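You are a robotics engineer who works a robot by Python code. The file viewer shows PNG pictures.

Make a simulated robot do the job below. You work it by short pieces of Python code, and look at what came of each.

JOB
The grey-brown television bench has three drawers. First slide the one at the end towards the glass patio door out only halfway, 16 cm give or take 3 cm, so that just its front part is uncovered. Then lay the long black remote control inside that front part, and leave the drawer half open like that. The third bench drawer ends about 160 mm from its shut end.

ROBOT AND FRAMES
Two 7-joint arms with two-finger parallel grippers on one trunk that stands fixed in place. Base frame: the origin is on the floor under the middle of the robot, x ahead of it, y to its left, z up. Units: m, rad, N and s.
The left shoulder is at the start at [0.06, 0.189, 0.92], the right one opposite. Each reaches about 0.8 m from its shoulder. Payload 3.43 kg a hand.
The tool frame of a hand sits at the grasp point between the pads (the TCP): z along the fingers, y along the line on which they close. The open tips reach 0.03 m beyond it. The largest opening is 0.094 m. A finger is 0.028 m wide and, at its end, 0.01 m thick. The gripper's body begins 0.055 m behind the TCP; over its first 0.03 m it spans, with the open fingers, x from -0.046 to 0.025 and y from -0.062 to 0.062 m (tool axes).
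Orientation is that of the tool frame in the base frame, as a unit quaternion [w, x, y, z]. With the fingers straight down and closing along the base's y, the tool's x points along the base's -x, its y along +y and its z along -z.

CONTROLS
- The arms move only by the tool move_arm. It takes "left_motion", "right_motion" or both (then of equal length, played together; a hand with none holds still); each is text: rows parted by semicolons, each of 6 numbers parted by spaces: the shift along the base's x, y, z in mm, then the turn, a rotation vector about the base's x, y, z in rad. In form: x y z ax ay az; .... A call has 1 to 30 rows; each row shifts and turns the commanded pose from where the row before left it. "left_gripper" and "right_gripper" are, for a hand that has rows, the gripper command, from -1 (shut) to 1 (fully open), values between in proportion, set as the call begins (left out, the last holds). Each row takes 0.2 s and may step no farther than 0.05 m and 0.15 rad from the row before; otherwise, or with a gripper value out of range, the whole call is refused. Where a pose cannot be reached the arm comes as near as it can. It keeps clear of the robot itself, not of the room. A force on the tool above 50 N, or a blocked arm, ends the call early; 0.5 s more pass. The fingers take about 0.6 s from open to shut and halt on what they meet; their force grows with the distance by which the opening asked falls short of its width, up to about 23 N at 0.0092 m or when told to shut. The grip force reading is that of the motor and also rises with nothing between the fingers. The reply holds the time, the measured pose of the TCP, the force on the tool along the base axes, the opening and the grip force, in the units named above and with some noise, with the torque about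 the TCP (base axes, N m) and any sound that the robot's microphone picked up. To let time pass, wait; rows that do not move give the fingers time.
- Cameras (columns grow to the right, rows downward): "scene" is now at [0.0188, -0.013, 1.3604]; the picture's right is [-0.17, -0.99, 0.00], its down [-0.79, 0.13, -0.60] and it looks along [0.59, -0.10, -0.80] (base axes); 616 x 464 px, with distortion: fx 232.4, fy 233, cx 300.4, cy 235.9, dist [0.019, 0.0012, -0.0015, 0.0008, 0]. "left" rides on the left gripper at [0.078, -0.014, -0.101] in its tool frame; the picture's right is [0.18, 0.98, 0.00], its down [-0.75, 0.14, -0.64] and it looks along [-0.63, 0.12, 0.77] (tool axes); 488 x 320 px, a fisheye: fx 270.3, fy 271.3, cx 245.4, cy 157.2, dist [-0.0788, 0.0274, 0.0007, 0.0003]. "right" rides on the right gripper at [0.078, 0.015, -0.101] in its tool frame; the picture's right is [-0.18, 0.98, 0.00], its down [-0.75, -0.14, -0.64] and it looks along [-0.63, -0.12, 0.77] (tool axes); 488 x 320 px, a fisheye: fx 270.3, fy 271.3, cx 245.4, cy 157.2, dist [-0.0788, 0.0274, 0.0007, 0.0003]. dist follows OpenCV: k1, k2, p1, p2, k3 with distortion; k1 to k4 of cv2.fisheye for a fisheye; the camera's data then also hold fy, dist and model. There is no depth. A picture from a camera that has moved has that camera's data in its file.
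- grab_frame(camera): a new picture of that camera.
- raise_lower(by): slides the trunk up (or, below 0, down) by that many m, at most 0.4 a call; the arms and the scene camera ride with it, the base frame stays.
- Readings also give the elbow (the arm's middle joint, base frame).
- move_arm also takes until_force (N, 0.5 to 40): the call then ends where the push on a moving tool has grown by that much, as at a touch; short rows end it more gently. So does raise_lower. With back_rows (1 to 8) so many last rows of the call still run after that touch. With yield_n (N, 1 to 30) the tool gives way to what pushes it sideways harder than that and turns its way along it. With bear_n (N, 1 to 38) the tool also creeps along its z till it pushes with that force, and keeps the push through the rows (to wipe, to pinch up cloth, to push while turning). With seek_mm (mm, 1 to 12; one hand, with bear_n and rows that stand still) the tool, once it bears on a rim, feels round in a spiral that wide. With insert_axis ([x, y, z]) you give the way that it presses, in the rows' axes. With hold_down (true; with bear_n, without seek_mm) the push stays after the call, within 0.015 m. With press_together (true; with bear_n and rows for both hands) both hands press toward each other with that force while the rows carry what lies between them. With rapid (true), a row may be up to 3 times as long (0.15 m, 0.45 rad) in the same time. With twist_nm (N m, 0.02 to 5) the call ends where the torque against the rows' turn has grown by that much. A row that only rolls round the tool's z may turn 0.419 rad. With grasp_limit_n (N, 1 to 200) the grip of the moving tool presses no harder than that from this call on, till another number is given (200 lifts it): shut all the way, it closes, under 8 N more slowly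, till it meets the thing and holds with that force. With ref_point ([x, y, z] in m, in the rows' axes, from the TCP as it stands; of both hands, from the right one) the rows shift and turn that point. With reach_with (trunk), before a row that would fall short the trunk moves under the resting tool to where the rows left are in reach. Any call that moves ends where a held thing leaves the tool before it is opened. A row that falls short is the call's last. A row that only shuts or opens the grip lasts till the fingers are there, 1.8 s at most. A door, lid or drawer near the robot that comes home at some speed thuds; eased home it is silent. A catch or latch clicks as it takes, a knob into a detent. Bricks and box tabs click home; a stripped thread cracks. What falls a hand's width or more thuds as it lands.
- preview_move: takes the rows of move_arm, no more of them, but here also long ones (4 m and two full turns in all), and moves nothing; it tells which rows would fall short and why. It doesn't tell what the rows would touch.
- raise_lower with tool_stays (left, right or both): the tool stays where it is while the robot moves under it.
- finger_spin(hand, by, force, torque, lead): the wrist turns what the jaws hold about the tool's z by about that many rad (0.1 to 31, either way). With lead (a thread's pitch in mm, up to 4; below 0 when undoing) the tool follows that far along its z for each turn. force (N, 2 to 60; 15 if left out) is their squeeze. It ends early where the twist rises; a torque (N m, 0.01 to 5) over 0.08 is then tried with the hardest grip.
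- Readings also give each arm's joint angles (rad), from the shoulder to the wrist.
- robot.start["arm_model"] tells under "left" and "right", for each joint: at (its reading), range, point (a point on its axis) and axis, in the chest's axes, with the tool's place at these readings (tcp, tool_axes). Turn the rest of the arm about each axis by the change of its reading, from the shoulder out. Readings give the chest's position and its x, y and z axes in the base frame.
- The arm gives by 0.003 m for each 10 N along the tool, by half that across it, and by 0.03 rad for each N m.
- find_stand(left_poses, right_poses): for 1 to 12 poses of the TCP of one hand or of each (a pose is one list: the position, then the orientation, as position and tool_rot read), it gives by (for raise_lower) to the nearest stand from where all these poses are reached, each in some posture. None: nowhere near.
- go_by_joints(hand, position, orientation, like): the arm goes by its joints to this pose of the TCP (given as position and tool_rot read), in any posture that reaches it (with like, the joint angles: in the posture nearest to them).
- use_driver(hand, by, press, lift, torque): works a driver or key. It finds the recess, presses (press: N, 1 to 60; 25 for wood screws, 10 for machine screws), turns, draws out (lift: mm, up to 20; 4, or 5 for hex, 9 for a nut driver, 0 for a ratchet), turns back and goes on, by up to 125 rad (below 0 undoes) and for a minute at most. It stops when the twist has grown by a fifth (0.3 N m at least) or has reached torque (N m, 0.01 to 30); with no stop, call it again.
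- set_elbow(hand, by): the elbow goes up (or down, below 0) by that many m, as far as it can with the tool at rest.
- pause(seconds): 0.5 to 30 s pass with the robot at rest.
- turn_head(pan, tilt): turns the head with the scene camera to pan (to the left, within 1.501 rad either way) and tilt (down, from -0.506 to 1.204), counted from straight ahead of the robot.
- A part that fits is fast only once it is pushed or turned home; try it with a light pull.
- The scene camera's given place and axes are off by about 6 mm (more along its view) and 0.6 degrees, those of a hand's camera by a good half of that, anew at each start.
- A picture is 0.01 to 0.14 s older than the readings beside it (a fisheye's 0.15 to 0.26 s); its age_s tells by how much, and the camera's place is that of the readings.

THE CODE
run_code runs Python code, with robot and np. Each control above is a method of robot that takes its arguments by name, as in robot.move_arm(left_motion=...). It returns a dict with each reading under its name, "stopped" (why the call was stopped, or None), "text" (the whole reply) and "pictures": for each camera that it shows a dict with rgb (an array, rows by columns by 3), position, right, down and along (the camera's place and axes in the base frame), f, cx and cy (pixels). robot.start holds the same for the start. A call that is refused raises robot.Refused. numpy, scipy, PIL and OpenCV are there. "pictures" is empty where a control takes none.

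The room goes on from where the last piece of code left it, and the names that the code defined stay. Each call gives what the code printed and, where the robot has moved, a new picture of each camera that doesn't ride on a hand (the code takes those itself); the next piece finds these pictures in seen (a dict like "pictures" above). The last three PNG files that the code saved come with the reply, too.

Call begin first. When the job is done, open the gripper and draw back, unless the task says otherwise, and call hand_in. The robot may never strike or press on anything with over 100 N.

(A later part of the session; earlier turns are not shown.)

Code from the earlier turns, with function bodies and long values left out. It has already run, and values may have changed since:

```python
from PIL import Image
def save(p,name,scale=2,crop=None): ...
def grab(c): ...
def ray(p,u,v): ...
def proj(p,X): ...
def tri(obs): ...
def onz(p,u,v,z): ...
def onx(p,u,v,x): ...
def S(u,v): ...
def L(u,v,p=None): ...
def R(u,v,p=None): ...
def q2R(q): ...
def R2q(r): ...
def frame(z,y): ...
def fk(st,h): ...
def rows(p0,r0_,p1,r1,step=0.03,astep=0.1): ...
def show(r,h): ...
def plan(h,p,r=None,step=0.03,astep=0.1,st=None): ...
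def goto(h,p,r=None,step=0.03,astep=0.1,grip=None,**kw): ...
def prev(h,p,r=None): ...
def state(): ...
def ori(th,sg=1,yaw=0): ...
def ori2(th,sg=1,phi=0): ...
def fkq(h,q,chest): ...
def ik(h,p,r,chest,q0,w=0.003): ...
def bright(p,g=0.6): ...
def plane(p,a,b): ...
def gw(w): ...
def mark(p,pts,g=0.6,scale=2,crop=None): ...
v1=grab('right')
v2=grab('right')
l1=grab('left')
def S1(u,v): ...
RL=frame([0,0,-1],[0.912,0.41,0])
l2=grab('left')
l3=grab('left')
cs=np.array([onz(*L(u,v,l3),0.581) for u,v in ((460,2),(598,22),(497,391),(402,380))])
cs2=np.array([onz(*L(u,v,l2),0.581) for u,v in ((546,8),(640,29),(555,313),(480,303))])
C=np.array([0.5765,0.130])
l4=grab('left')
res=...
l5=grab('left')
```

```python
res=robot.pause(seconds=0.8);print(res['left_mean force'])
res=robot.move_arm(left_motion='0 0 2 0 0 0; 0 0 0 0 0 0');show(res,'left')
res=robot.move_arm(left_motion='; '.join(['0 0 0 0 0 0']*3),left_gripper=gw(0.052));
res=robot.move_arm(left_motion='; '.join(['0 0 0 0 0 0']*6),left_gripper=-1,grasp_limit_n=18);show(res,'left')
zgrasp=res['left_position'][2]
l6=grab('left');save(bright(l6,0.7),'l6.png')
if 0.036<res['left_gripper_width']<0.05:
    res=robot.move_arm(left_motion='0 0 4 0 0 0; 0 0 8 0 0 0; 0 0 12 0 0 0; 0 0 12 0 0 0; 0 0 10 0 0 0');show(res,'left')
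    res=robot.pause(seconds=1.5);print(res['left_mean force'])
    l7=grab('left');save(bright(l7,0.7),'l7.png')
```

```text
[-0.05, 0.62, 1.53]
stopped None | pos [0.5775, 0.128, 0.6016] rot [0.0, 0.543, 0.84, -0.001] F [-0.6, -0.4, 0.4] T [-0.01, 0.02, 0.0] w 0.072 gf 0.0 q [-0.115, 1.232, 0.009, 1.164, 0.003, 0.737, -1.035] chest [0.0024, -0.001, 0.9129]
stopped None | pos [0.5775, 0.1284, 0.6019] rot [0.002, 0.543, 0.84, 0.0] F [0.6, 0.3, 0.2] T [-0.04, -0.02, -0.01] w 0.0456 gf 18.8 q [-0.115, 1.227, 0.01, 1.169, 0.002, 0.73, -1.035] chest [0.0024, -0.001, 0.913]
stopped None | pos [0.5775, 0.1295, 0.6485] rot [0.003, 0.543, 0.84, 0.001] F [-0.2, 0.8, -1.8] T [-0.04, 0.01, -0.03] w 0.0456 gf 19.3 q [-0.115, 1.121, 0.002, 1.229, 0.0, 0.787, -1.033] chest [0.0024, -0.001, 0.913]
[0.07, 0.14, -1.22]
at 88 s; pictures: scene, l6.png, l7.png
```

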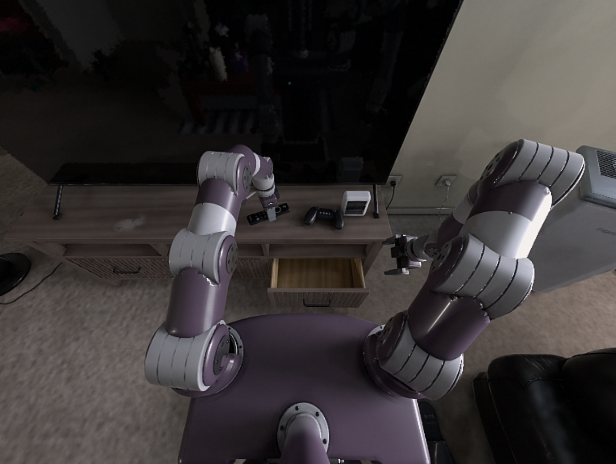

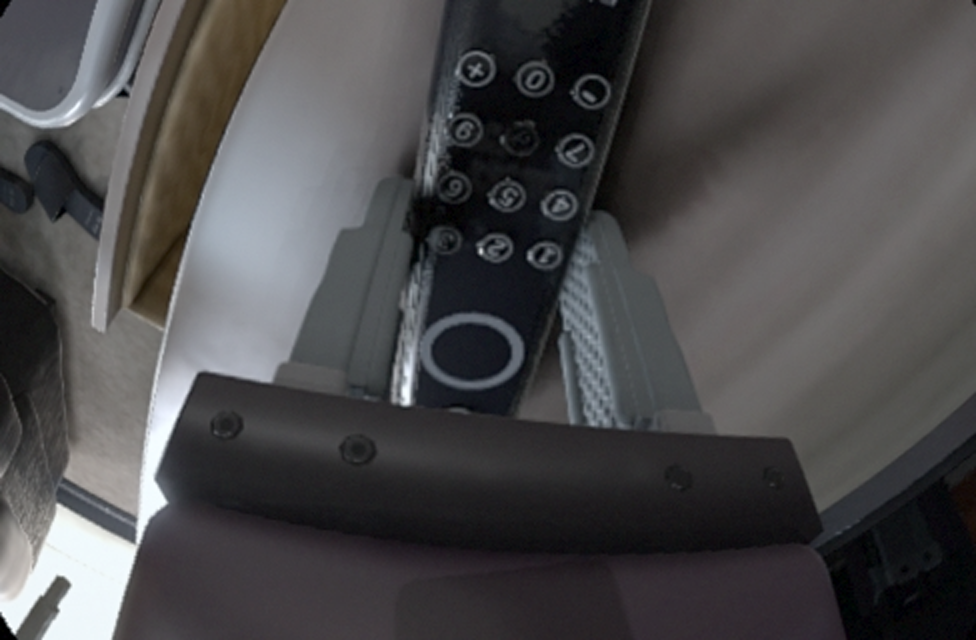

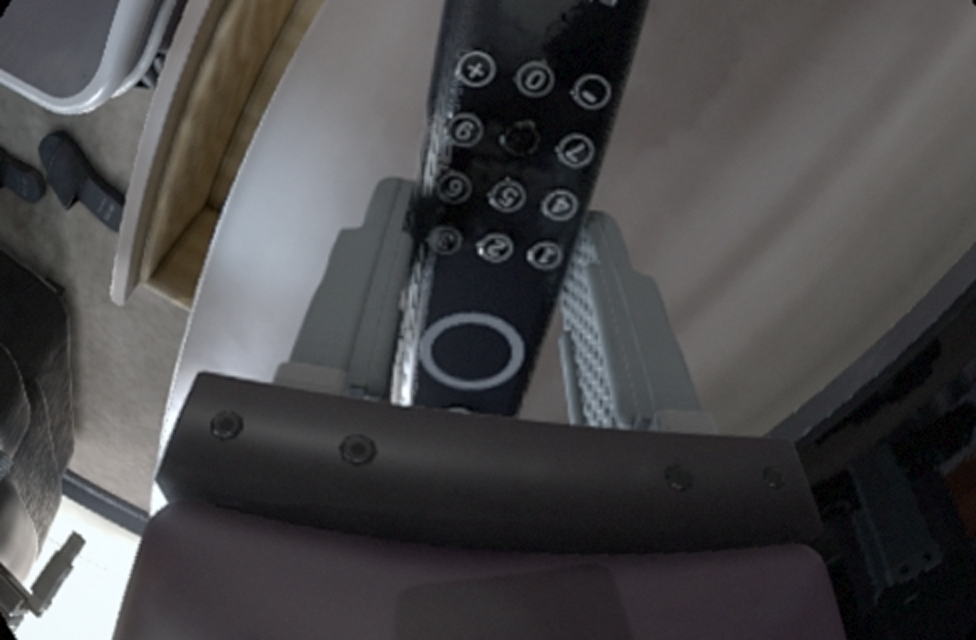

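```python
RP=frame([0,0,-1],[1,0,0]);print(RP.apply([1,0,0]))
prev('left',[0.41,0.10,0.66],RP)
res=goto('left',[0.41,0.10,0.66],RP,step=0.02,astep=0.06)
res=goto('left',[0.41,0.02,0.62],RP,step=0.02,astep=0.06)
print(fk(res,'left'))
Rw=ori2(90,-1,45)
prev('right',[0.40,-0.20,0.70],Rw)
```

```text
[0. 1. 0.]
every row is in reach
stopped None | pos [0.4087, 0.0998, 0.6604] rot [-0.002, 0.709, 0.705, -0.001] F [-0.3, -0.5, -0.3] T [-0.01, -0.02, 0.0] w 0.0456 gf 19.2 q [-0.25, 0.642, 0.264, 1.913, 0.003, 0.325, -1.33] chest [0.0021, -0.001, 0.913]
stopped None | pos [0.4095, 0.0177, 0.6205] rot [0.002, 0.708, 0.706, -0.001] F [0.1, -0.2, -0.9] T [-0.05, -0.01, -0.01] w 0.0456 gf 19.2 q [-0.452, 0.794, 0.265, 1.759, 0.009, 0.318, -1.131] chest [0.0021, -0.0014, 0.913]
[[0.061 0.188 0.814]
 [0.061 0.187 0.914]
 [0.163 0.138 1.025]
 [0.302 0.07  1.072]
 [0.357 0.044 1.001]
 [0.409 0.018 0.827]
 [0.41  0.018 0.757]
 [0.41  0.017 0.622]]
every row is in reach
at 94 s; pictures: scene
```

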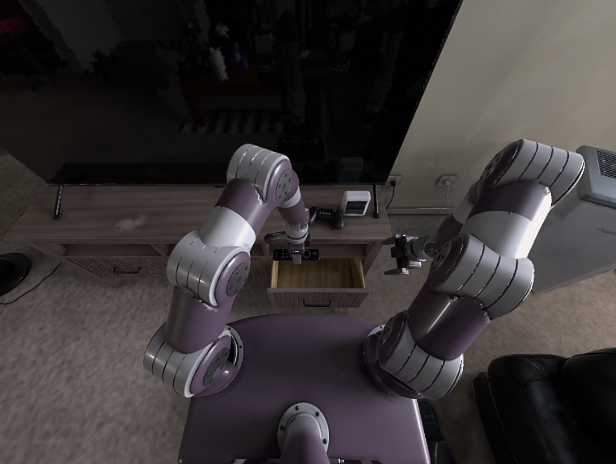

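```python
res=goto('right',[0.41,-0.17,0.70],Rw);robot.pause(seconds=0.5)
w1p=grab('right');st=state()
Lp=np.array(st['left_position'])
pts=[Lp+[dx,-0.046,dz] for dx in (-0.06,-0.05,0,0.05,0.06) for dz in (0.055,0.085,0.115)]
Image.fromarray(mark(w1p,pts,0.7,3)).save('w1.png');print(w1p['position'],Lp)
```

```text
stopped None | pos [0.4103, -0.1695, 0.7013] rot [0.268, -0.652, 0.656, 0.271] F [0.0, -0.4, 0.1] T [0.04, -0.01, 0.01] w 0.0938 gf 0.1 q [0.342, 0.86, -0.028, 2.023, -2.145, -0.911, 0.351] chest [0.0022, -0.001, 0.913]
[ 0.395 -0.294  0.718] [0.41  0.018 0.62 ]
at 97 s; pictures: scene, w1.png
```

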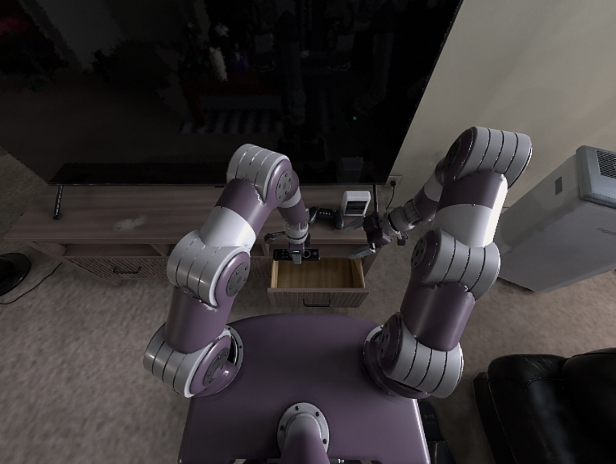

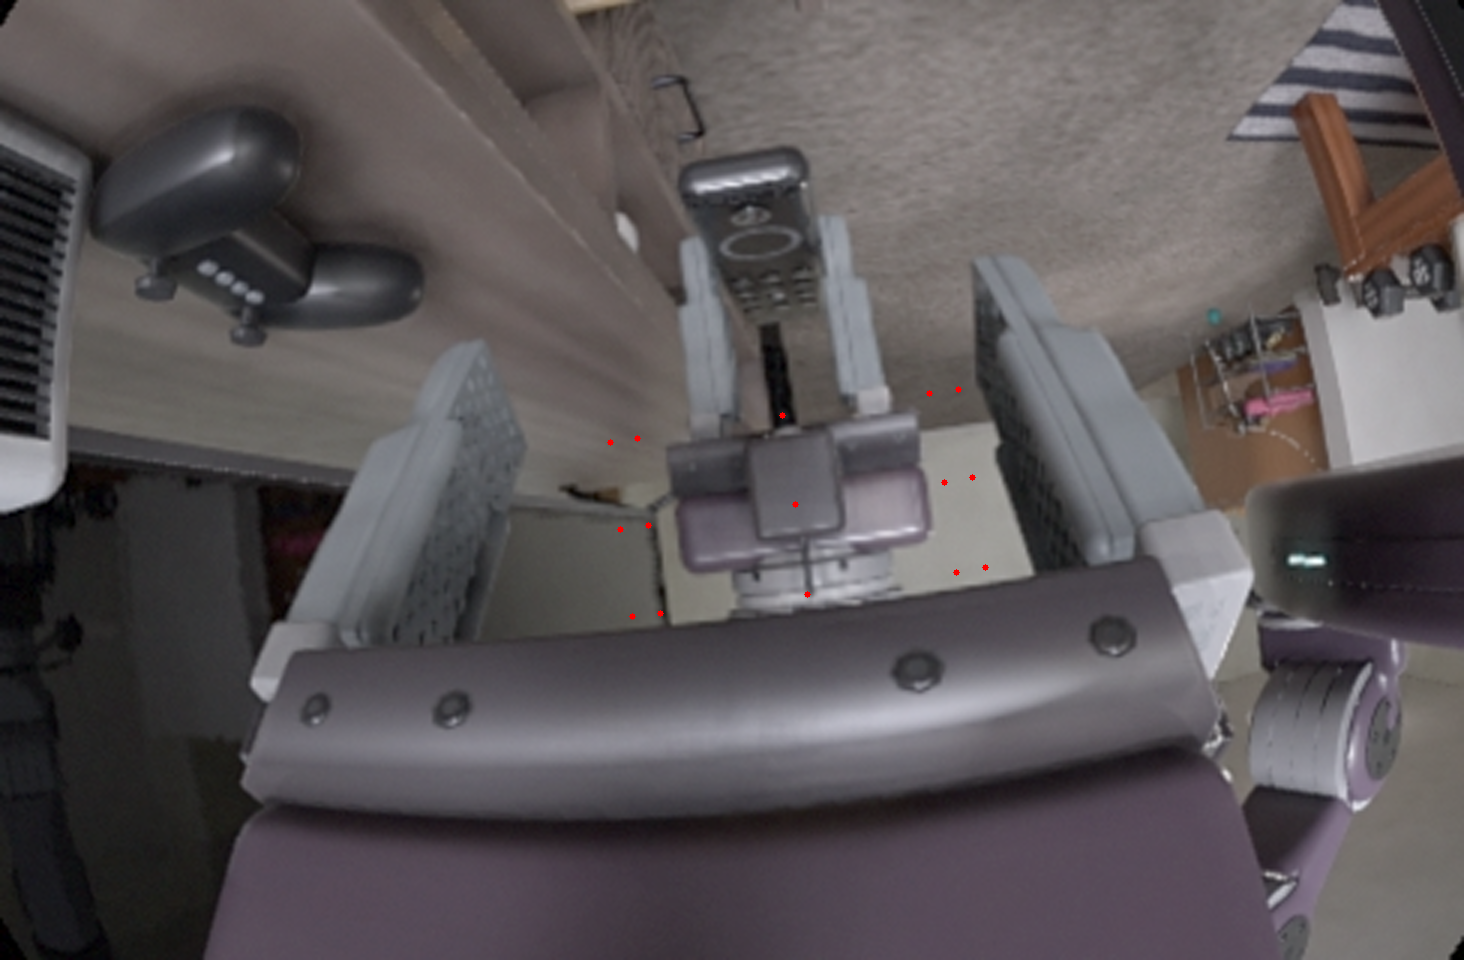

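```python
Rw2=ori2(90,-1,28)
prev('right',[0.41,-0.25,0.70],Rw2)
res=goto('right',[0.41,-0.25,0.70],Rw2,grip=1);print(fk(res,'right'))
res=goto('left',[0.425,-0.025,0.63],RP,step=0.015)
res=robot.raise_lower(by=-0.21,until_force=5);show(res,'left');show(res,'right')
print(fk(res,'left'));print(fk(res,'right'))
prev('left',[0.446,-0.025,0.18],RP)
w2p=grab('right');save(bright(w2p),'w2.png');l8=grab('left');save(bright(l8),'l8.png')
```

```text
every row is in reach
stopped None | pos [0.4083, -0.2473, 0.6991] rot [-0.171, 0.687, -0.685, -0.171] F [0.4, -0.2, -0.2] T [0.02, 0.01, -0.03] w 0.0938 gf 0.1 q [0.421, 0.792, -0.056, 2.018, -2.442, -0.728, 0.538] chest [0.0022, -0.0012, 0.913]
[[ 0.061 -0.19   0.813]
 [ 0.061 -0.19   0.913]
 [ 0.164 -0.236  1.025]
 [ 0.285 -0.29   1.119]
 [ 0.344 -0.317  1.052]
 [ 0.407 -0.345  0.881]
 [ 0.408 -0.312  0.82 ]
 [ 0.408 -0.249  0.7  ]]
stopped None | pos [0.4238, -0.0255, 0.6306] rot [0.0, 0.706, 0.709, 0.001] F [-0.2, 0.0, -1.7] T [0.02, 0.01, -0.01] w 0.0456 gf 19.1 q [-0.529, 0.845, 0.215, 1.648, 0.002, 0.433, -1.037] chest [0.0022, -0.0014, 0.913]
stopped None | pos [0.4253, -0.0241, 0.4197] rot [0.001, 0.706, 0.709, 0.0] F [0.6, -0.2, -1.1] T [0.0, 0.03, 0.03] w 0.0456 gf 19.4 q [-0.529, 0.86, 0.197, 1.651, 0.002, 0.429, -1.038] chest [0.0008, -0.0, 0.705]
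stopped None | pos [0.4067, -0.248, 0.4898] rot [-0.171, 0.687, -0.685, -0.171] F [0.2, -0.9, -0.4] T [-0.04, -0.01, 0.0] w 0.0938 gf 0.0 q [0.421, 0.775, -0.014, 1.995, -2.44, -0.726, 0.536] chest [0.0008, -0.0, 0.705]
[[ 0.059  0.189  0.606]
 [ 0.059  0.189  0.706]
 [ 0.163  0.128  0.809]
 [ 0.298  0.049  0.857]
 [ 0.356  0.015  0.793]
 [ 0.423 -0.023  0.626]
 [ 0.423 -0.024  0.556]
 [ 0.423 -0.024  0.421]]
[[ 0.059 -0.189  0.605]
 [ 0.059 -0.189  0.705]
 [ 0.161 -0.234  0.819]
 [ 0.284 -0.289  0.909]
 [ 0.343 -0.316  0.842]
 [ 0.406 -0.344  0.672]
 [ 0.406 -0.311  0.61 ]
 [ 0.406 -0.248  0.491]]
every row is in reach
at 116 s; pictures: scene, w2.png, l8.png
```

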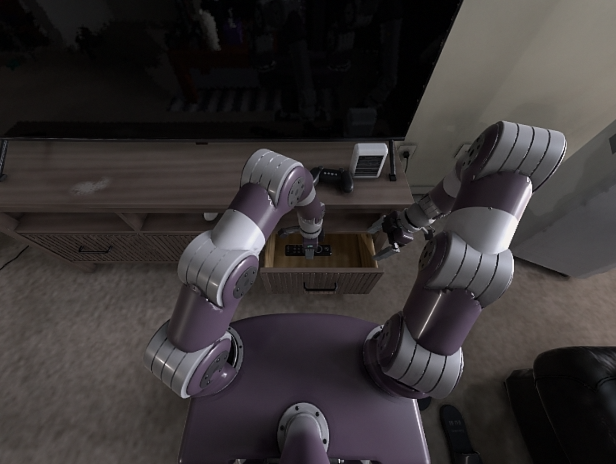

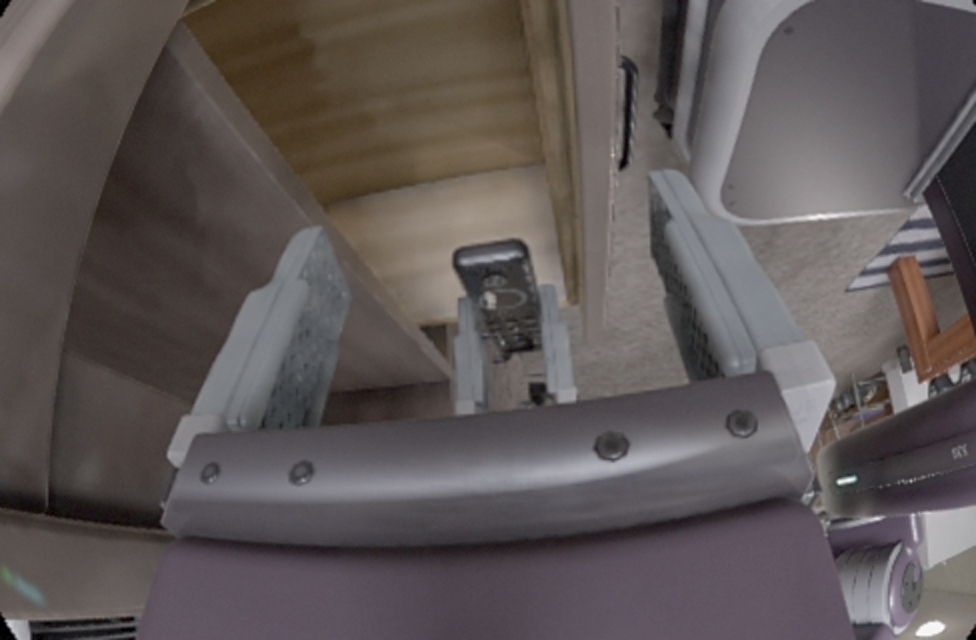

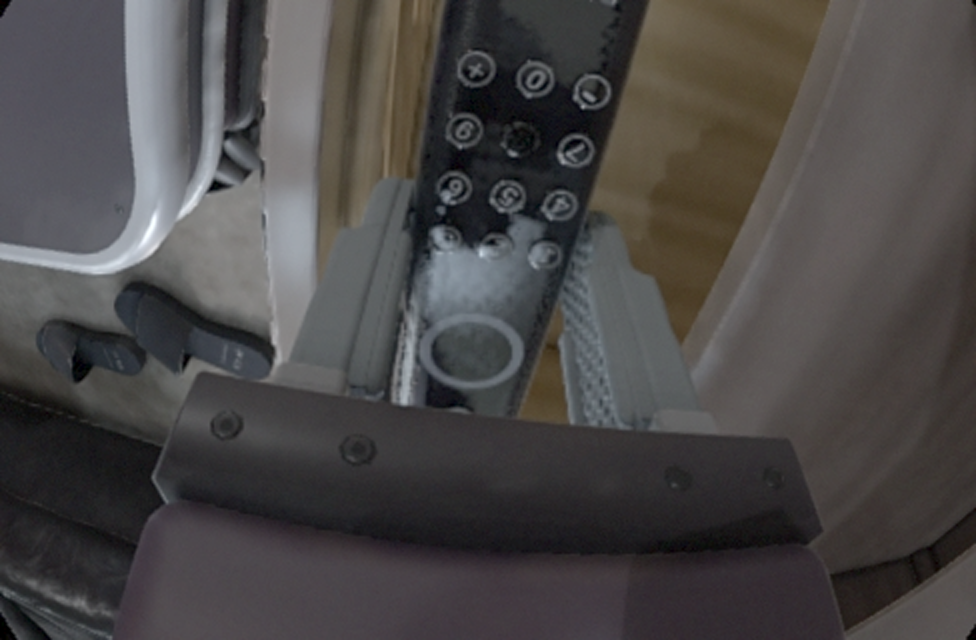

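```python
print('box inner top',[onz(*R(u,v,w2p),0.345) for u,v in ((548,0),(558,150),(568,300))],[onz(*L(u,v,l8),0.345) for u,v in ((400,0),(385,170))])
print('floor corner',tri([R(642,331,v1),R(626,225,v2),R(545,165,w2p)]),onz(*R(545,165,w2p),0.17))
print('shelf',[onz(*L(u,v,l8),0.385) for u,v in ((830,0),(765,175),(685,340))])
res=goto('left',[0.431,-0.025,0.315],RP,step=0.01,until_force=4)
print(fk(res,'left'))
w3p=grab('right');save(bright(w3p),'w3.png')
robot.turn_head(pan=0,tilt=0.9);s2=grab('scene');save(bright(s2,0.7),'s2.png',5,(240,170,420,330))
```

```text
box inner top [array([ 0.375, -0.227,  0.345]), array([ 0.378, -0.117,  0.345]), array([0.38 , 0.106, 0.345])] [array([0.384, 0.033, 0.345]), array([ 0.387, -0.03 ,  0.345])]
floor corner (array([0.388, 0.124, 0.174]), [0.0146, 0.0078, 0.0087]) [0.38  0.124 0.17 ]
shelf [array([0.502, 0.074, 0.385]), array([0.502, 0.014, 0.385]), array([ 0.502, -0.054,  0.385])]
stopped None | pos [0.429, -0.0259, 0.315] rot [-0.005, 0.707, 0.707, 0.001] F [-0.4, 0.9, -0.5] T [0.02, -0.02, 0.02] w 0.0456 gf 18.9 q [-0.527, 1.15, 0.23, 1.431, -0.012, 0.335, -1.031] chest [0.0009, -0.0001, 0.705]
[[ 0.059  0.189  0.606]
 [ 0.06   0.189  0.706]
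 [ 0.185  0.116  0.77 ]
 [ 0.325  0.034  0.766]
 [ 0.378  0.003  0.695]
 [ 0.429 -0.026  0.521]
 [ 0.429 -0.026  0.451]
 [ 0.429 -0.025  0.316]]
at 122 s; pictures: scene, w3.png, s2.png
```

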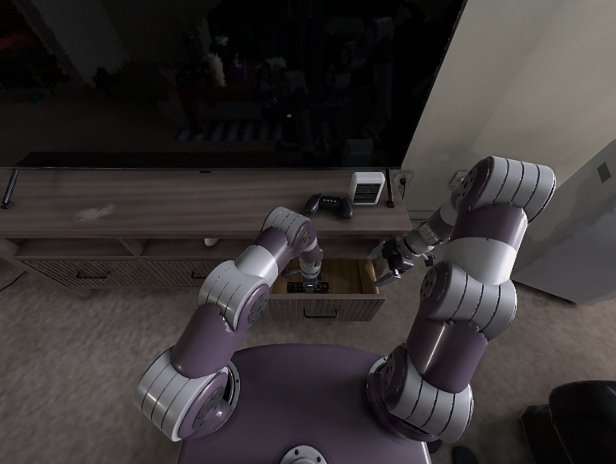

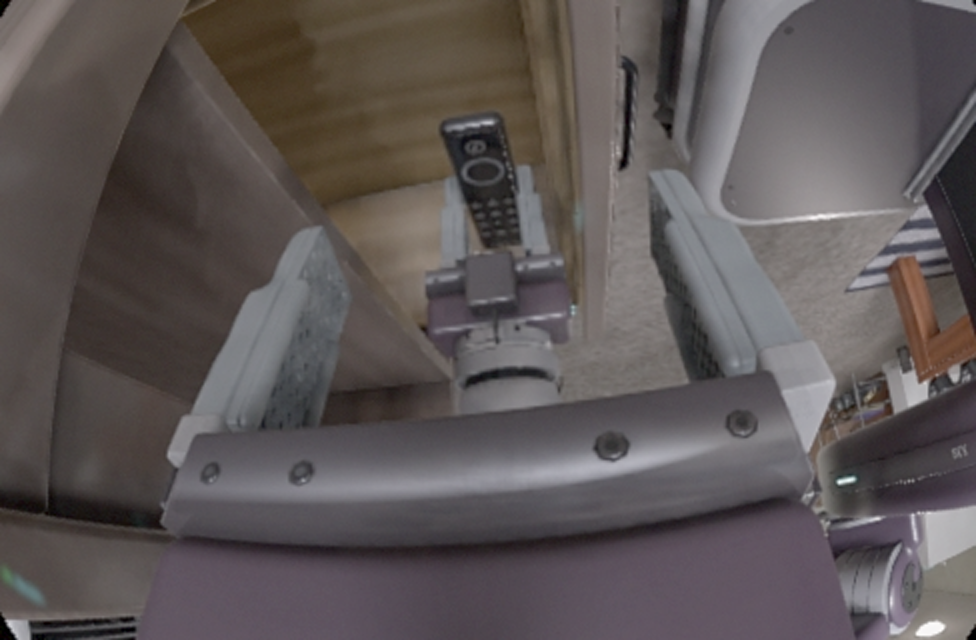

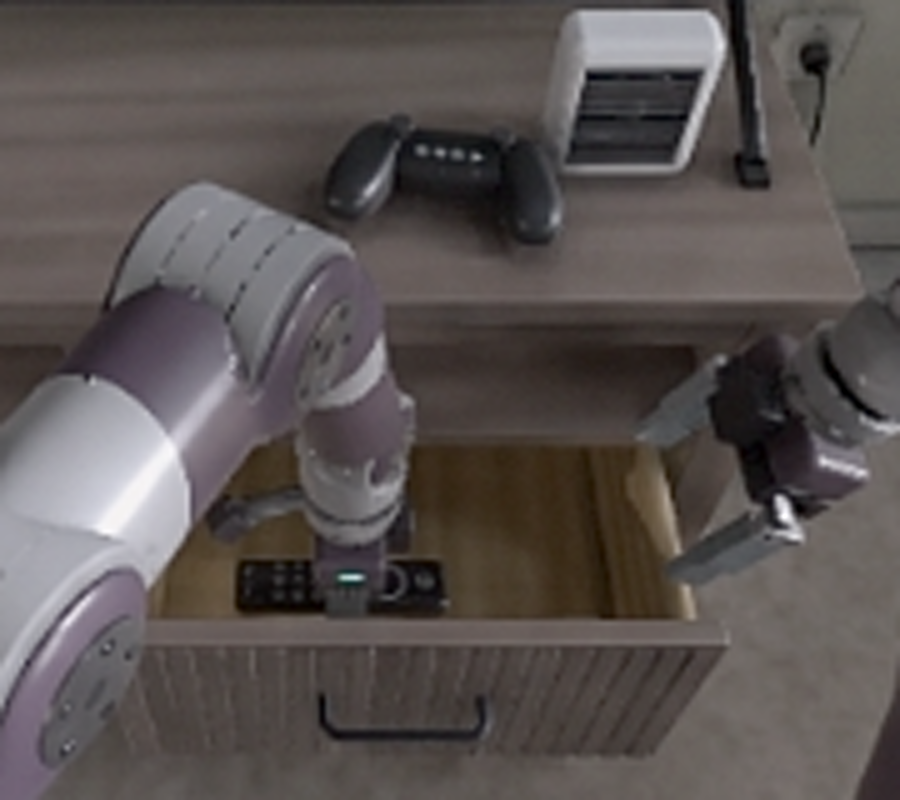

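```python
res=goto('left',[0.442,-0.025,0.305],RP,step=0.004,until_force=4)
if not res['stopped']:
    res=goto('left',[0.442,-0.025,0.24],RP,step=0.005,until_force=4)
print(fk(res,'left'))
w4p=grab('right');save(bright(w4p),'w4.png');l9=grab('left');save(bright(l9),'l9.png')
```

```text
stopped None | pos [0.4442, -0.0246, 0.305] rot [0.001, 0.707, 0.707, 0.001] F [-0.4, 0.8, -1.1] T [0.0, -0.03, 0.01] w 0.0456 gf 18.8 q [-0.508, 1.203, 0.215, 1.368, -0.002, 0.351, -1.061] chest [0.0009, -0.0, 0.705]
stopped None | pos [0.4409, -0.0248, 0.2416] rot [0.001, 0.707, 0.707, 0.001] F [-0.1, -0.3, -1.3] T [-0.03, 0.0, -0.03] w 0.0456 gf 19.0 q [-0.511, 1.401, 0.206, 1.199, -0.002, 0.328, -1.058] chest [0.0009, -0.0001, 0.705]
[[ 0.059  0.189  0.606]
 [ 0.06   0.189  0.706]
 [ 0.196  0.112  0.732]
 [ 0.333  0.035  0.692]
 [ 0.387  0.005  0.621]
 [ 0.439 -0.024  0.448]
 [ 0.44  -0.024  0.378]
 [ 0.441 -0.024  0.243]]
at 128 s; pictures: scene, w4.png, l9.png
```

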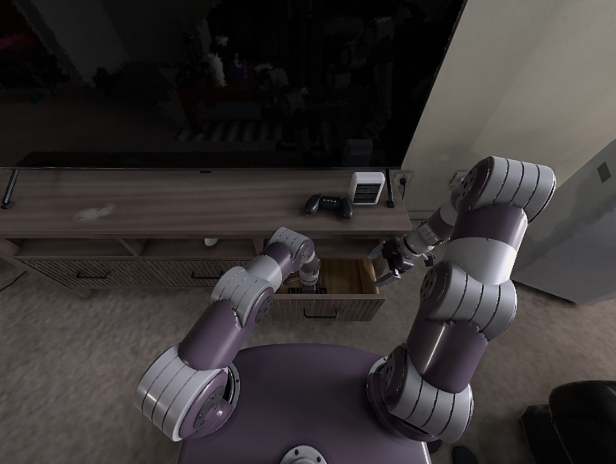

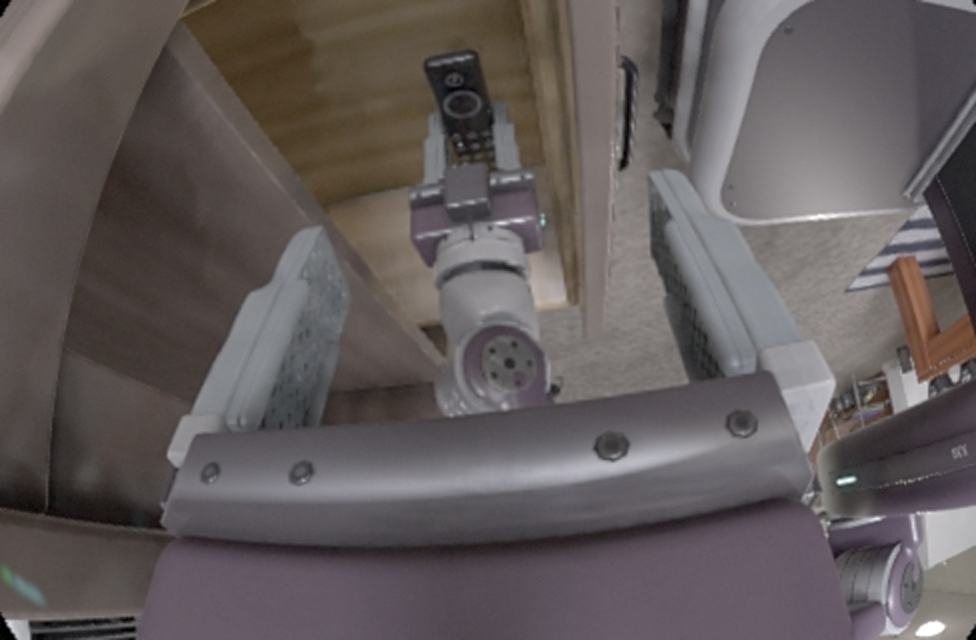

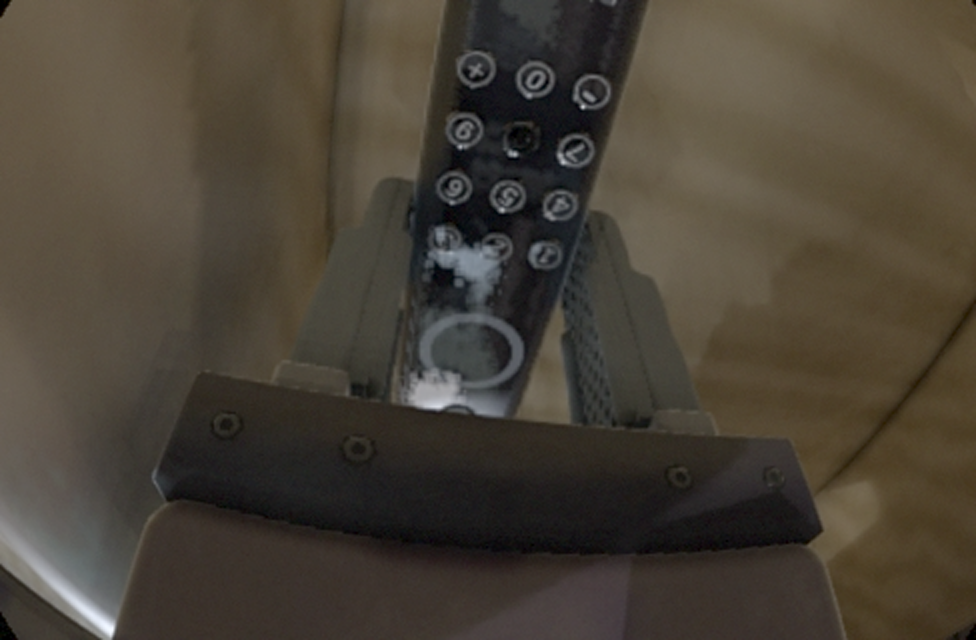

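```python
res=robot.move_arm(left_motion='; '.join(['0 0 -2 0 0 0']*30),until_force=3);show(res,'left')
res=robot.pause(seconds=1);print(res['left_mean force'],res['left_ft_torque'],res['left_position'])
w5p=grab('right');save(bright(w5p),'w5.png');l10=grab('left');save(bright(l10),'l10.png')
```

```text
stopped stopped in row 28 (left hand): the force on the tool changed by as much as was asked; the commanded pose now lies on the row's line, as far along as the tool got | pos [0.4406, -0.0252, 0.188] rot [0.001, 0.707, 0.707, 0.0] F [-0.1, -0.1, 0.3] T [-0.13, 0.0, -0.05] w 0.0456 gf 19.5 q [-0.511, 1.597, 0.169, 1.016, 0.002, 0.354, -1.061] chest [0.0008, -0.0, 0.705]
[-0.15, 0.26, -0.01] [0.03, -0.01, -0.01] [0.4406, -0.0252, 0.188]
at 135 s; pictures: scene, w5.png, l10.png
```

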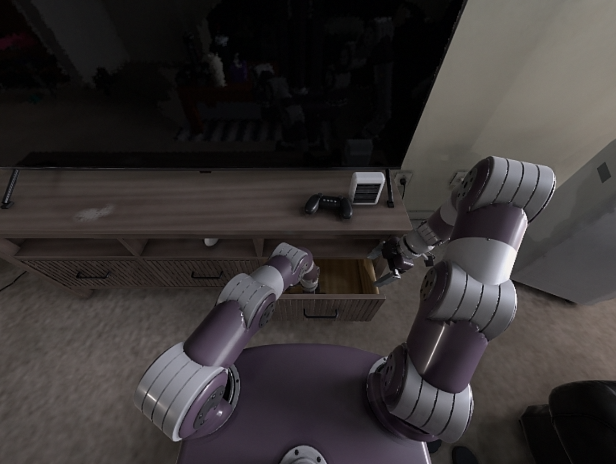

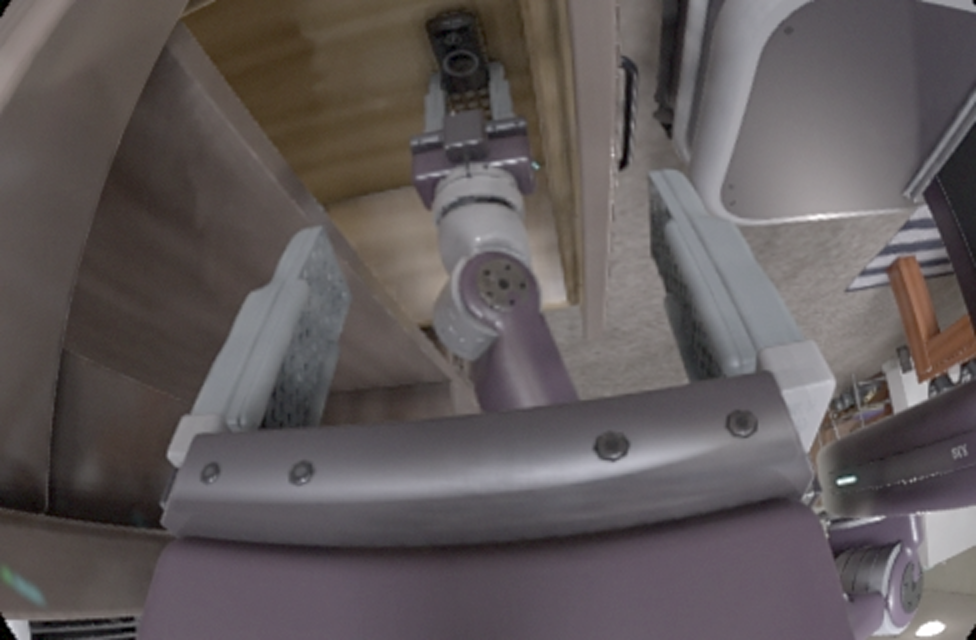

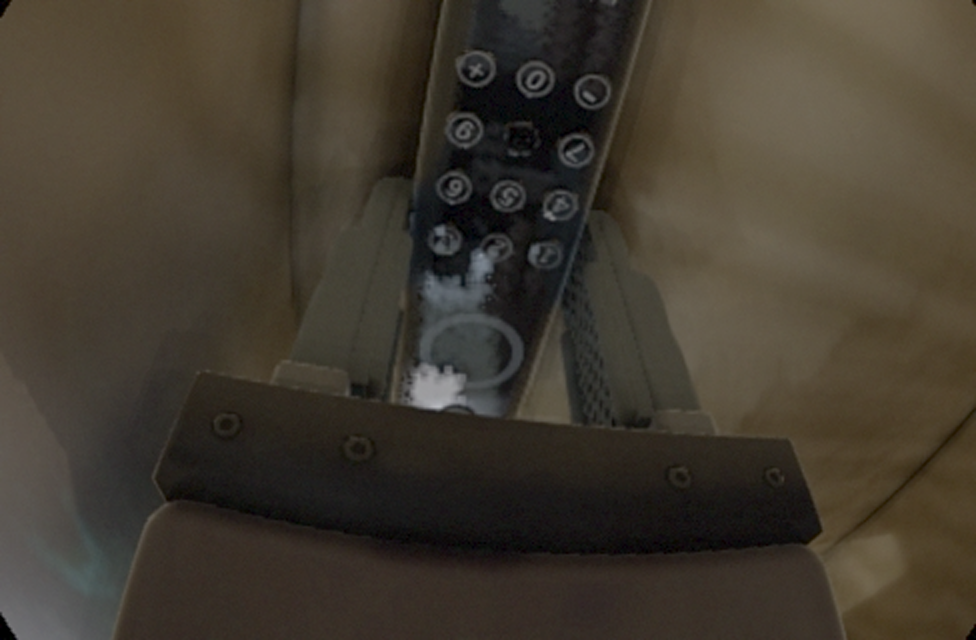

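```python
res=robot.move_arm(left_motion='; '.join(['0 0 0 0 0 0']*5),left_gripper=gw(0.057));show(res,'left');print([l for l in res['text'].split('\n') if 'sound' in l.lower()])
res=goto('left',[0.442,-0.025,0.23],RP,step=0.005,until_force=4)
w6p=grab('right');save(bright(w6p),'w6.png');l11=grab('left');save(bright(l11),'l11.png')
```

```text
stopped None | pos [0.4396, -0.0246, 0.1905] rot [0.001, 0.707, 0.707, 0.001] F [-0.1, 0.2, -0.1] T [0.05, -0.02, 0.01] w 0.0566 gf 0.0 q [-0.51, 1.597, 0.168, 1.016, 0.0, 0.356, -1.061] chest [0.0008, -0.0, 0.705]
[]
stopped None | pos [0.4429, -0.0257, 0.2288] rot [0.001, 0.707, 0.707, 0.0] F [0.0, -0.7, -0.1] T [-0.03, -0.03, 0.02] w 0.0566 gf 0.1 q [-0.51, 1.454, 0.201, 1.136, 0.0, 0.346, -1.063] chest [0.0008, -0.0, 0.705]
at 139 s; pictures: scene, w6.png, l11.png
```

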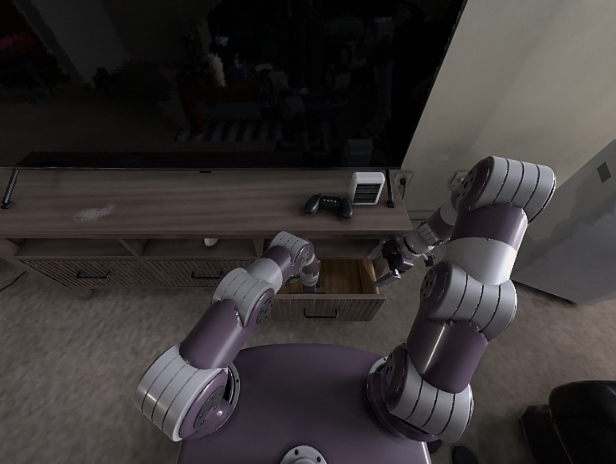

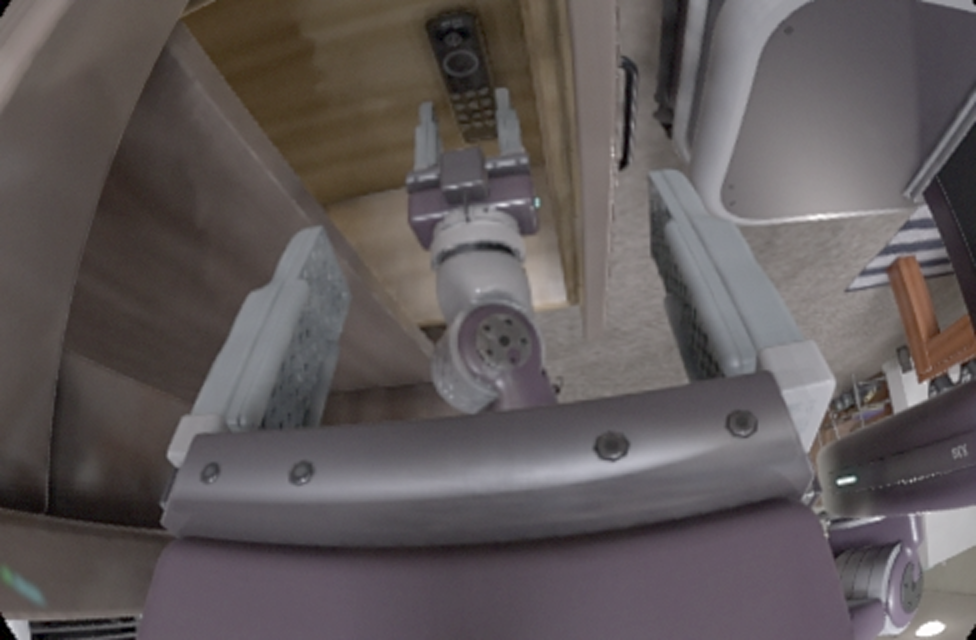

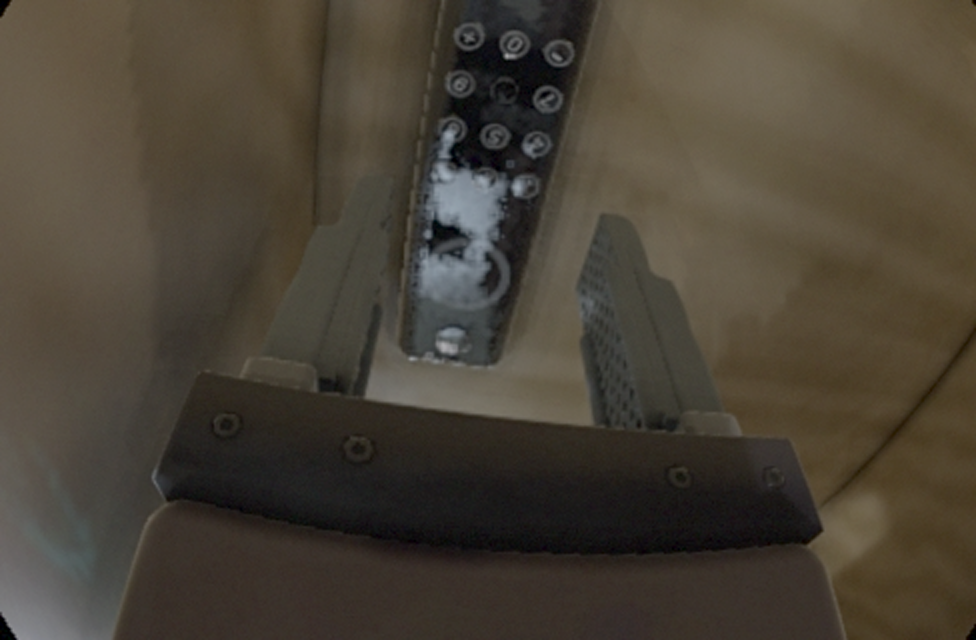

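```python
res=goto('left',[0.4405,-0.025,0.30],RP,step=0.005,grip=gw(0.045),until_force=4)
if not res['stopped']: res=goto('left',[0.430,-0.025,0.318],RP,step=0.005,until_force=4)
if not res['stopped']: res=goto('left',[0.424,-0.025,0.43],RP,step=0.01,until_force=4)
if not res['stopped']:
    res=goto('left',[0.40,0.03,0.49],RP,step=0.015)
    robot.pause(seconds=0.5)
    l12=grab('left');w7p=grab('right')
    Image.fromarray(mark(l12,[[0.317,y,0.282] for y in (-0.12,-0.07,-0.02)])).save('l12.png')
    Image.fromarray(mark(w7p,[[0.317,y,0.282] for y in (-0.12,-0.07,-0.02)])).save('w7.png')
```

```text
stopped None | pos [0.4407, -0.025, 0.2997] rot [-0.001, 0.707, 0.707, 0.001] F [0.3, -0.8, -0.4] T [0.01, -0.01, 0.0] w 0.0448 gf 0.0 q [-0.511, 1.204, 0.244, 1.344, -0.002, 0.349, -1.058] chest [0.0008, -0.0, 0.705]
stopped None | pos [0.4303, -0.0238, 0.3183] rot [0.003, 0.707, 0.707, -0.002] F [0.0, 0.4, 0.5] T [0.01, 0.02, 0.03] w 0.0448 gf 0.1 q [-0.52, 1.117, 0.271, 1.431, 0.019, 0.318, -1.07] chest [0.0007, -0.0, 0.705]
stopped None | pos [0.4247, -0.0253, 0.4311] rot [-0.003, 0.707, 0.707, -0.002] F [0.2, 0.1, -1.0] T [0.01, 0.0, 0.01] w 0.0448 gf 0.1 q [-0.531, 0.812, 0.243, 1.621, 0.005, 0.471, -1.045] chest [0.0007, -0.0, 0.705]
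stopped None | pos [0.3978, 0.0306, 0.4898] rot [0.0, 0.707, 0.707, 0.0] F [0.8, 0.2, -0.4] T [-0.05, 0.01, 0.03] w 0.0448 gf 0.1 q [-0.44, 0.548, 0.274, 1.868, -0.002, 0.45, -1.129] chest [0.0005, 0.0002, 0.705]
at 152 s; pictures: scene, l12.png, w7.png
```

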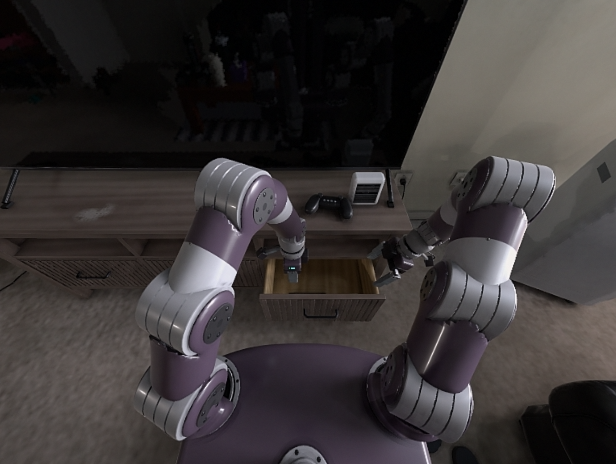

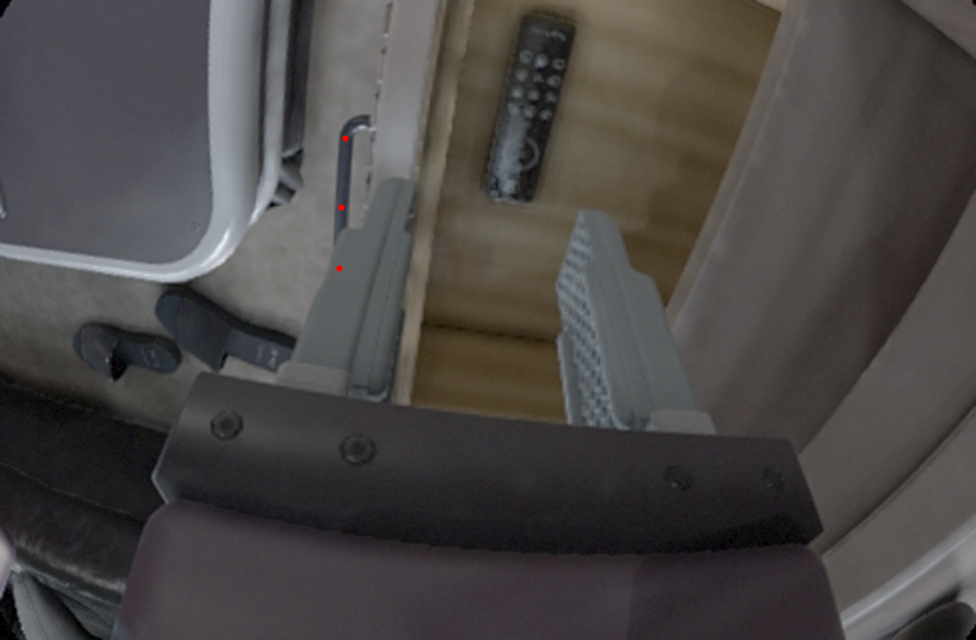

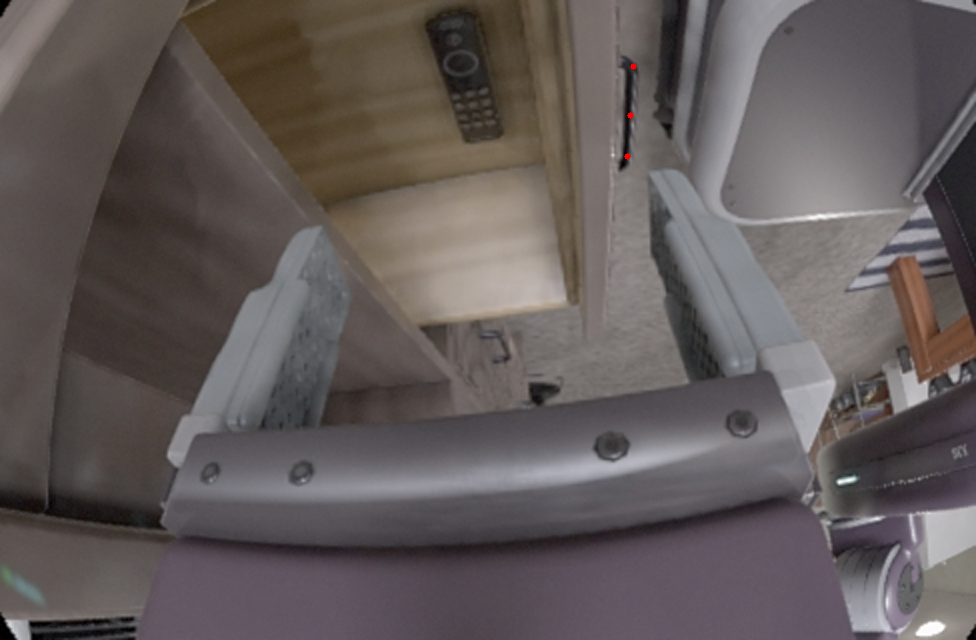

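```python
res=robot.raise_lower(by=0.21,until_force=6);show(res,'left');show(res,'right')
res=goto('left',[0.38,0.20,0.78],RP,grip=1)
res=goto('right',[0.38,-0.28,0.76],None)
robot.turn_head(pan=0,tilt=1.0);robot.pause(seconds=2)
s3=grab('scene');save(bright(s3,0.8),'s3.png',4,(170,170,420,360))
```

```text
stopped None | pos [0.399, 0.0288, 0.7008] rot [-0.002, 0.707, 0.707, 0.001] F [0.5, -0.3, -0.2] T [0.0, -0.04, 0.0] w 0.0448 gf 0.0 q [-0.44, 0.559, 0.243, 1.883, -0.005, 0.456, -1.126] chest [0.0021, -0.0008, 0.9133]
stopped None | pos [0.4086, -0.2488, 0.6998] rot [-0.171, 0.687, -0.685, -0.171] F [0.2, 0.0, 0.6] T [-0.01, 0.02, 0.0] w 0.0938 gf 0.1 q [0.421, 0.785, -0.042, 2.011, -2.442, -0.73, 0.539] chest [0.0021, -0.0008, 0.9133]
stopped None | pos [0.3788, 0.201, 0.7786] rot [0.005, 0.707, 0.707, 0.0] F [-0.2, 0.3, 0.1] T [-0.01, 0.0, -0.02] w 0.0943 gf 0.0 q [0.042, 0.246, 0.218, 2.107, 0.012, 0.564, -1.623] chest [0.0004, 0.0003, 0.912]
stopped None | pos [0.381, -0.2792, 0.7585] rot [-0.173, 0.686, -0.686, -0.169] F [0.1, -0.2, 0.3] T [0.0, 0.0, 0.0] w 0.0938 gf 0.0 q [0.529, 0.628, -0.08, 2.079, -2.574, -0.859, 0.588] chest [0.0004, 0.0001, 0.912]
at 173 s; pictures: scene, s3.png
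```

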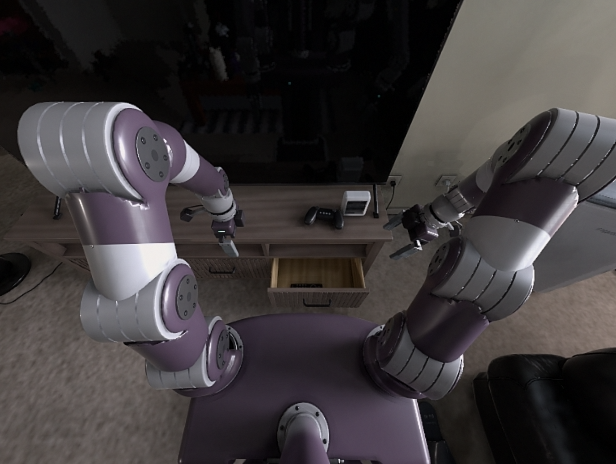

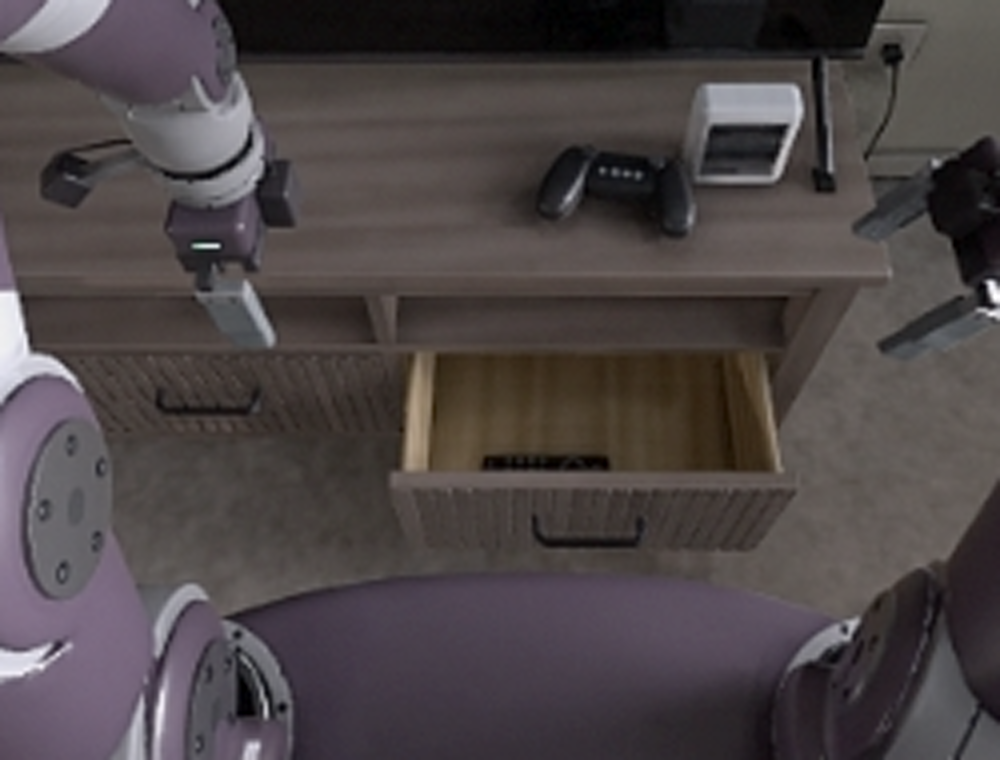

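Request:
hand_in()

```text
Handed in.
```

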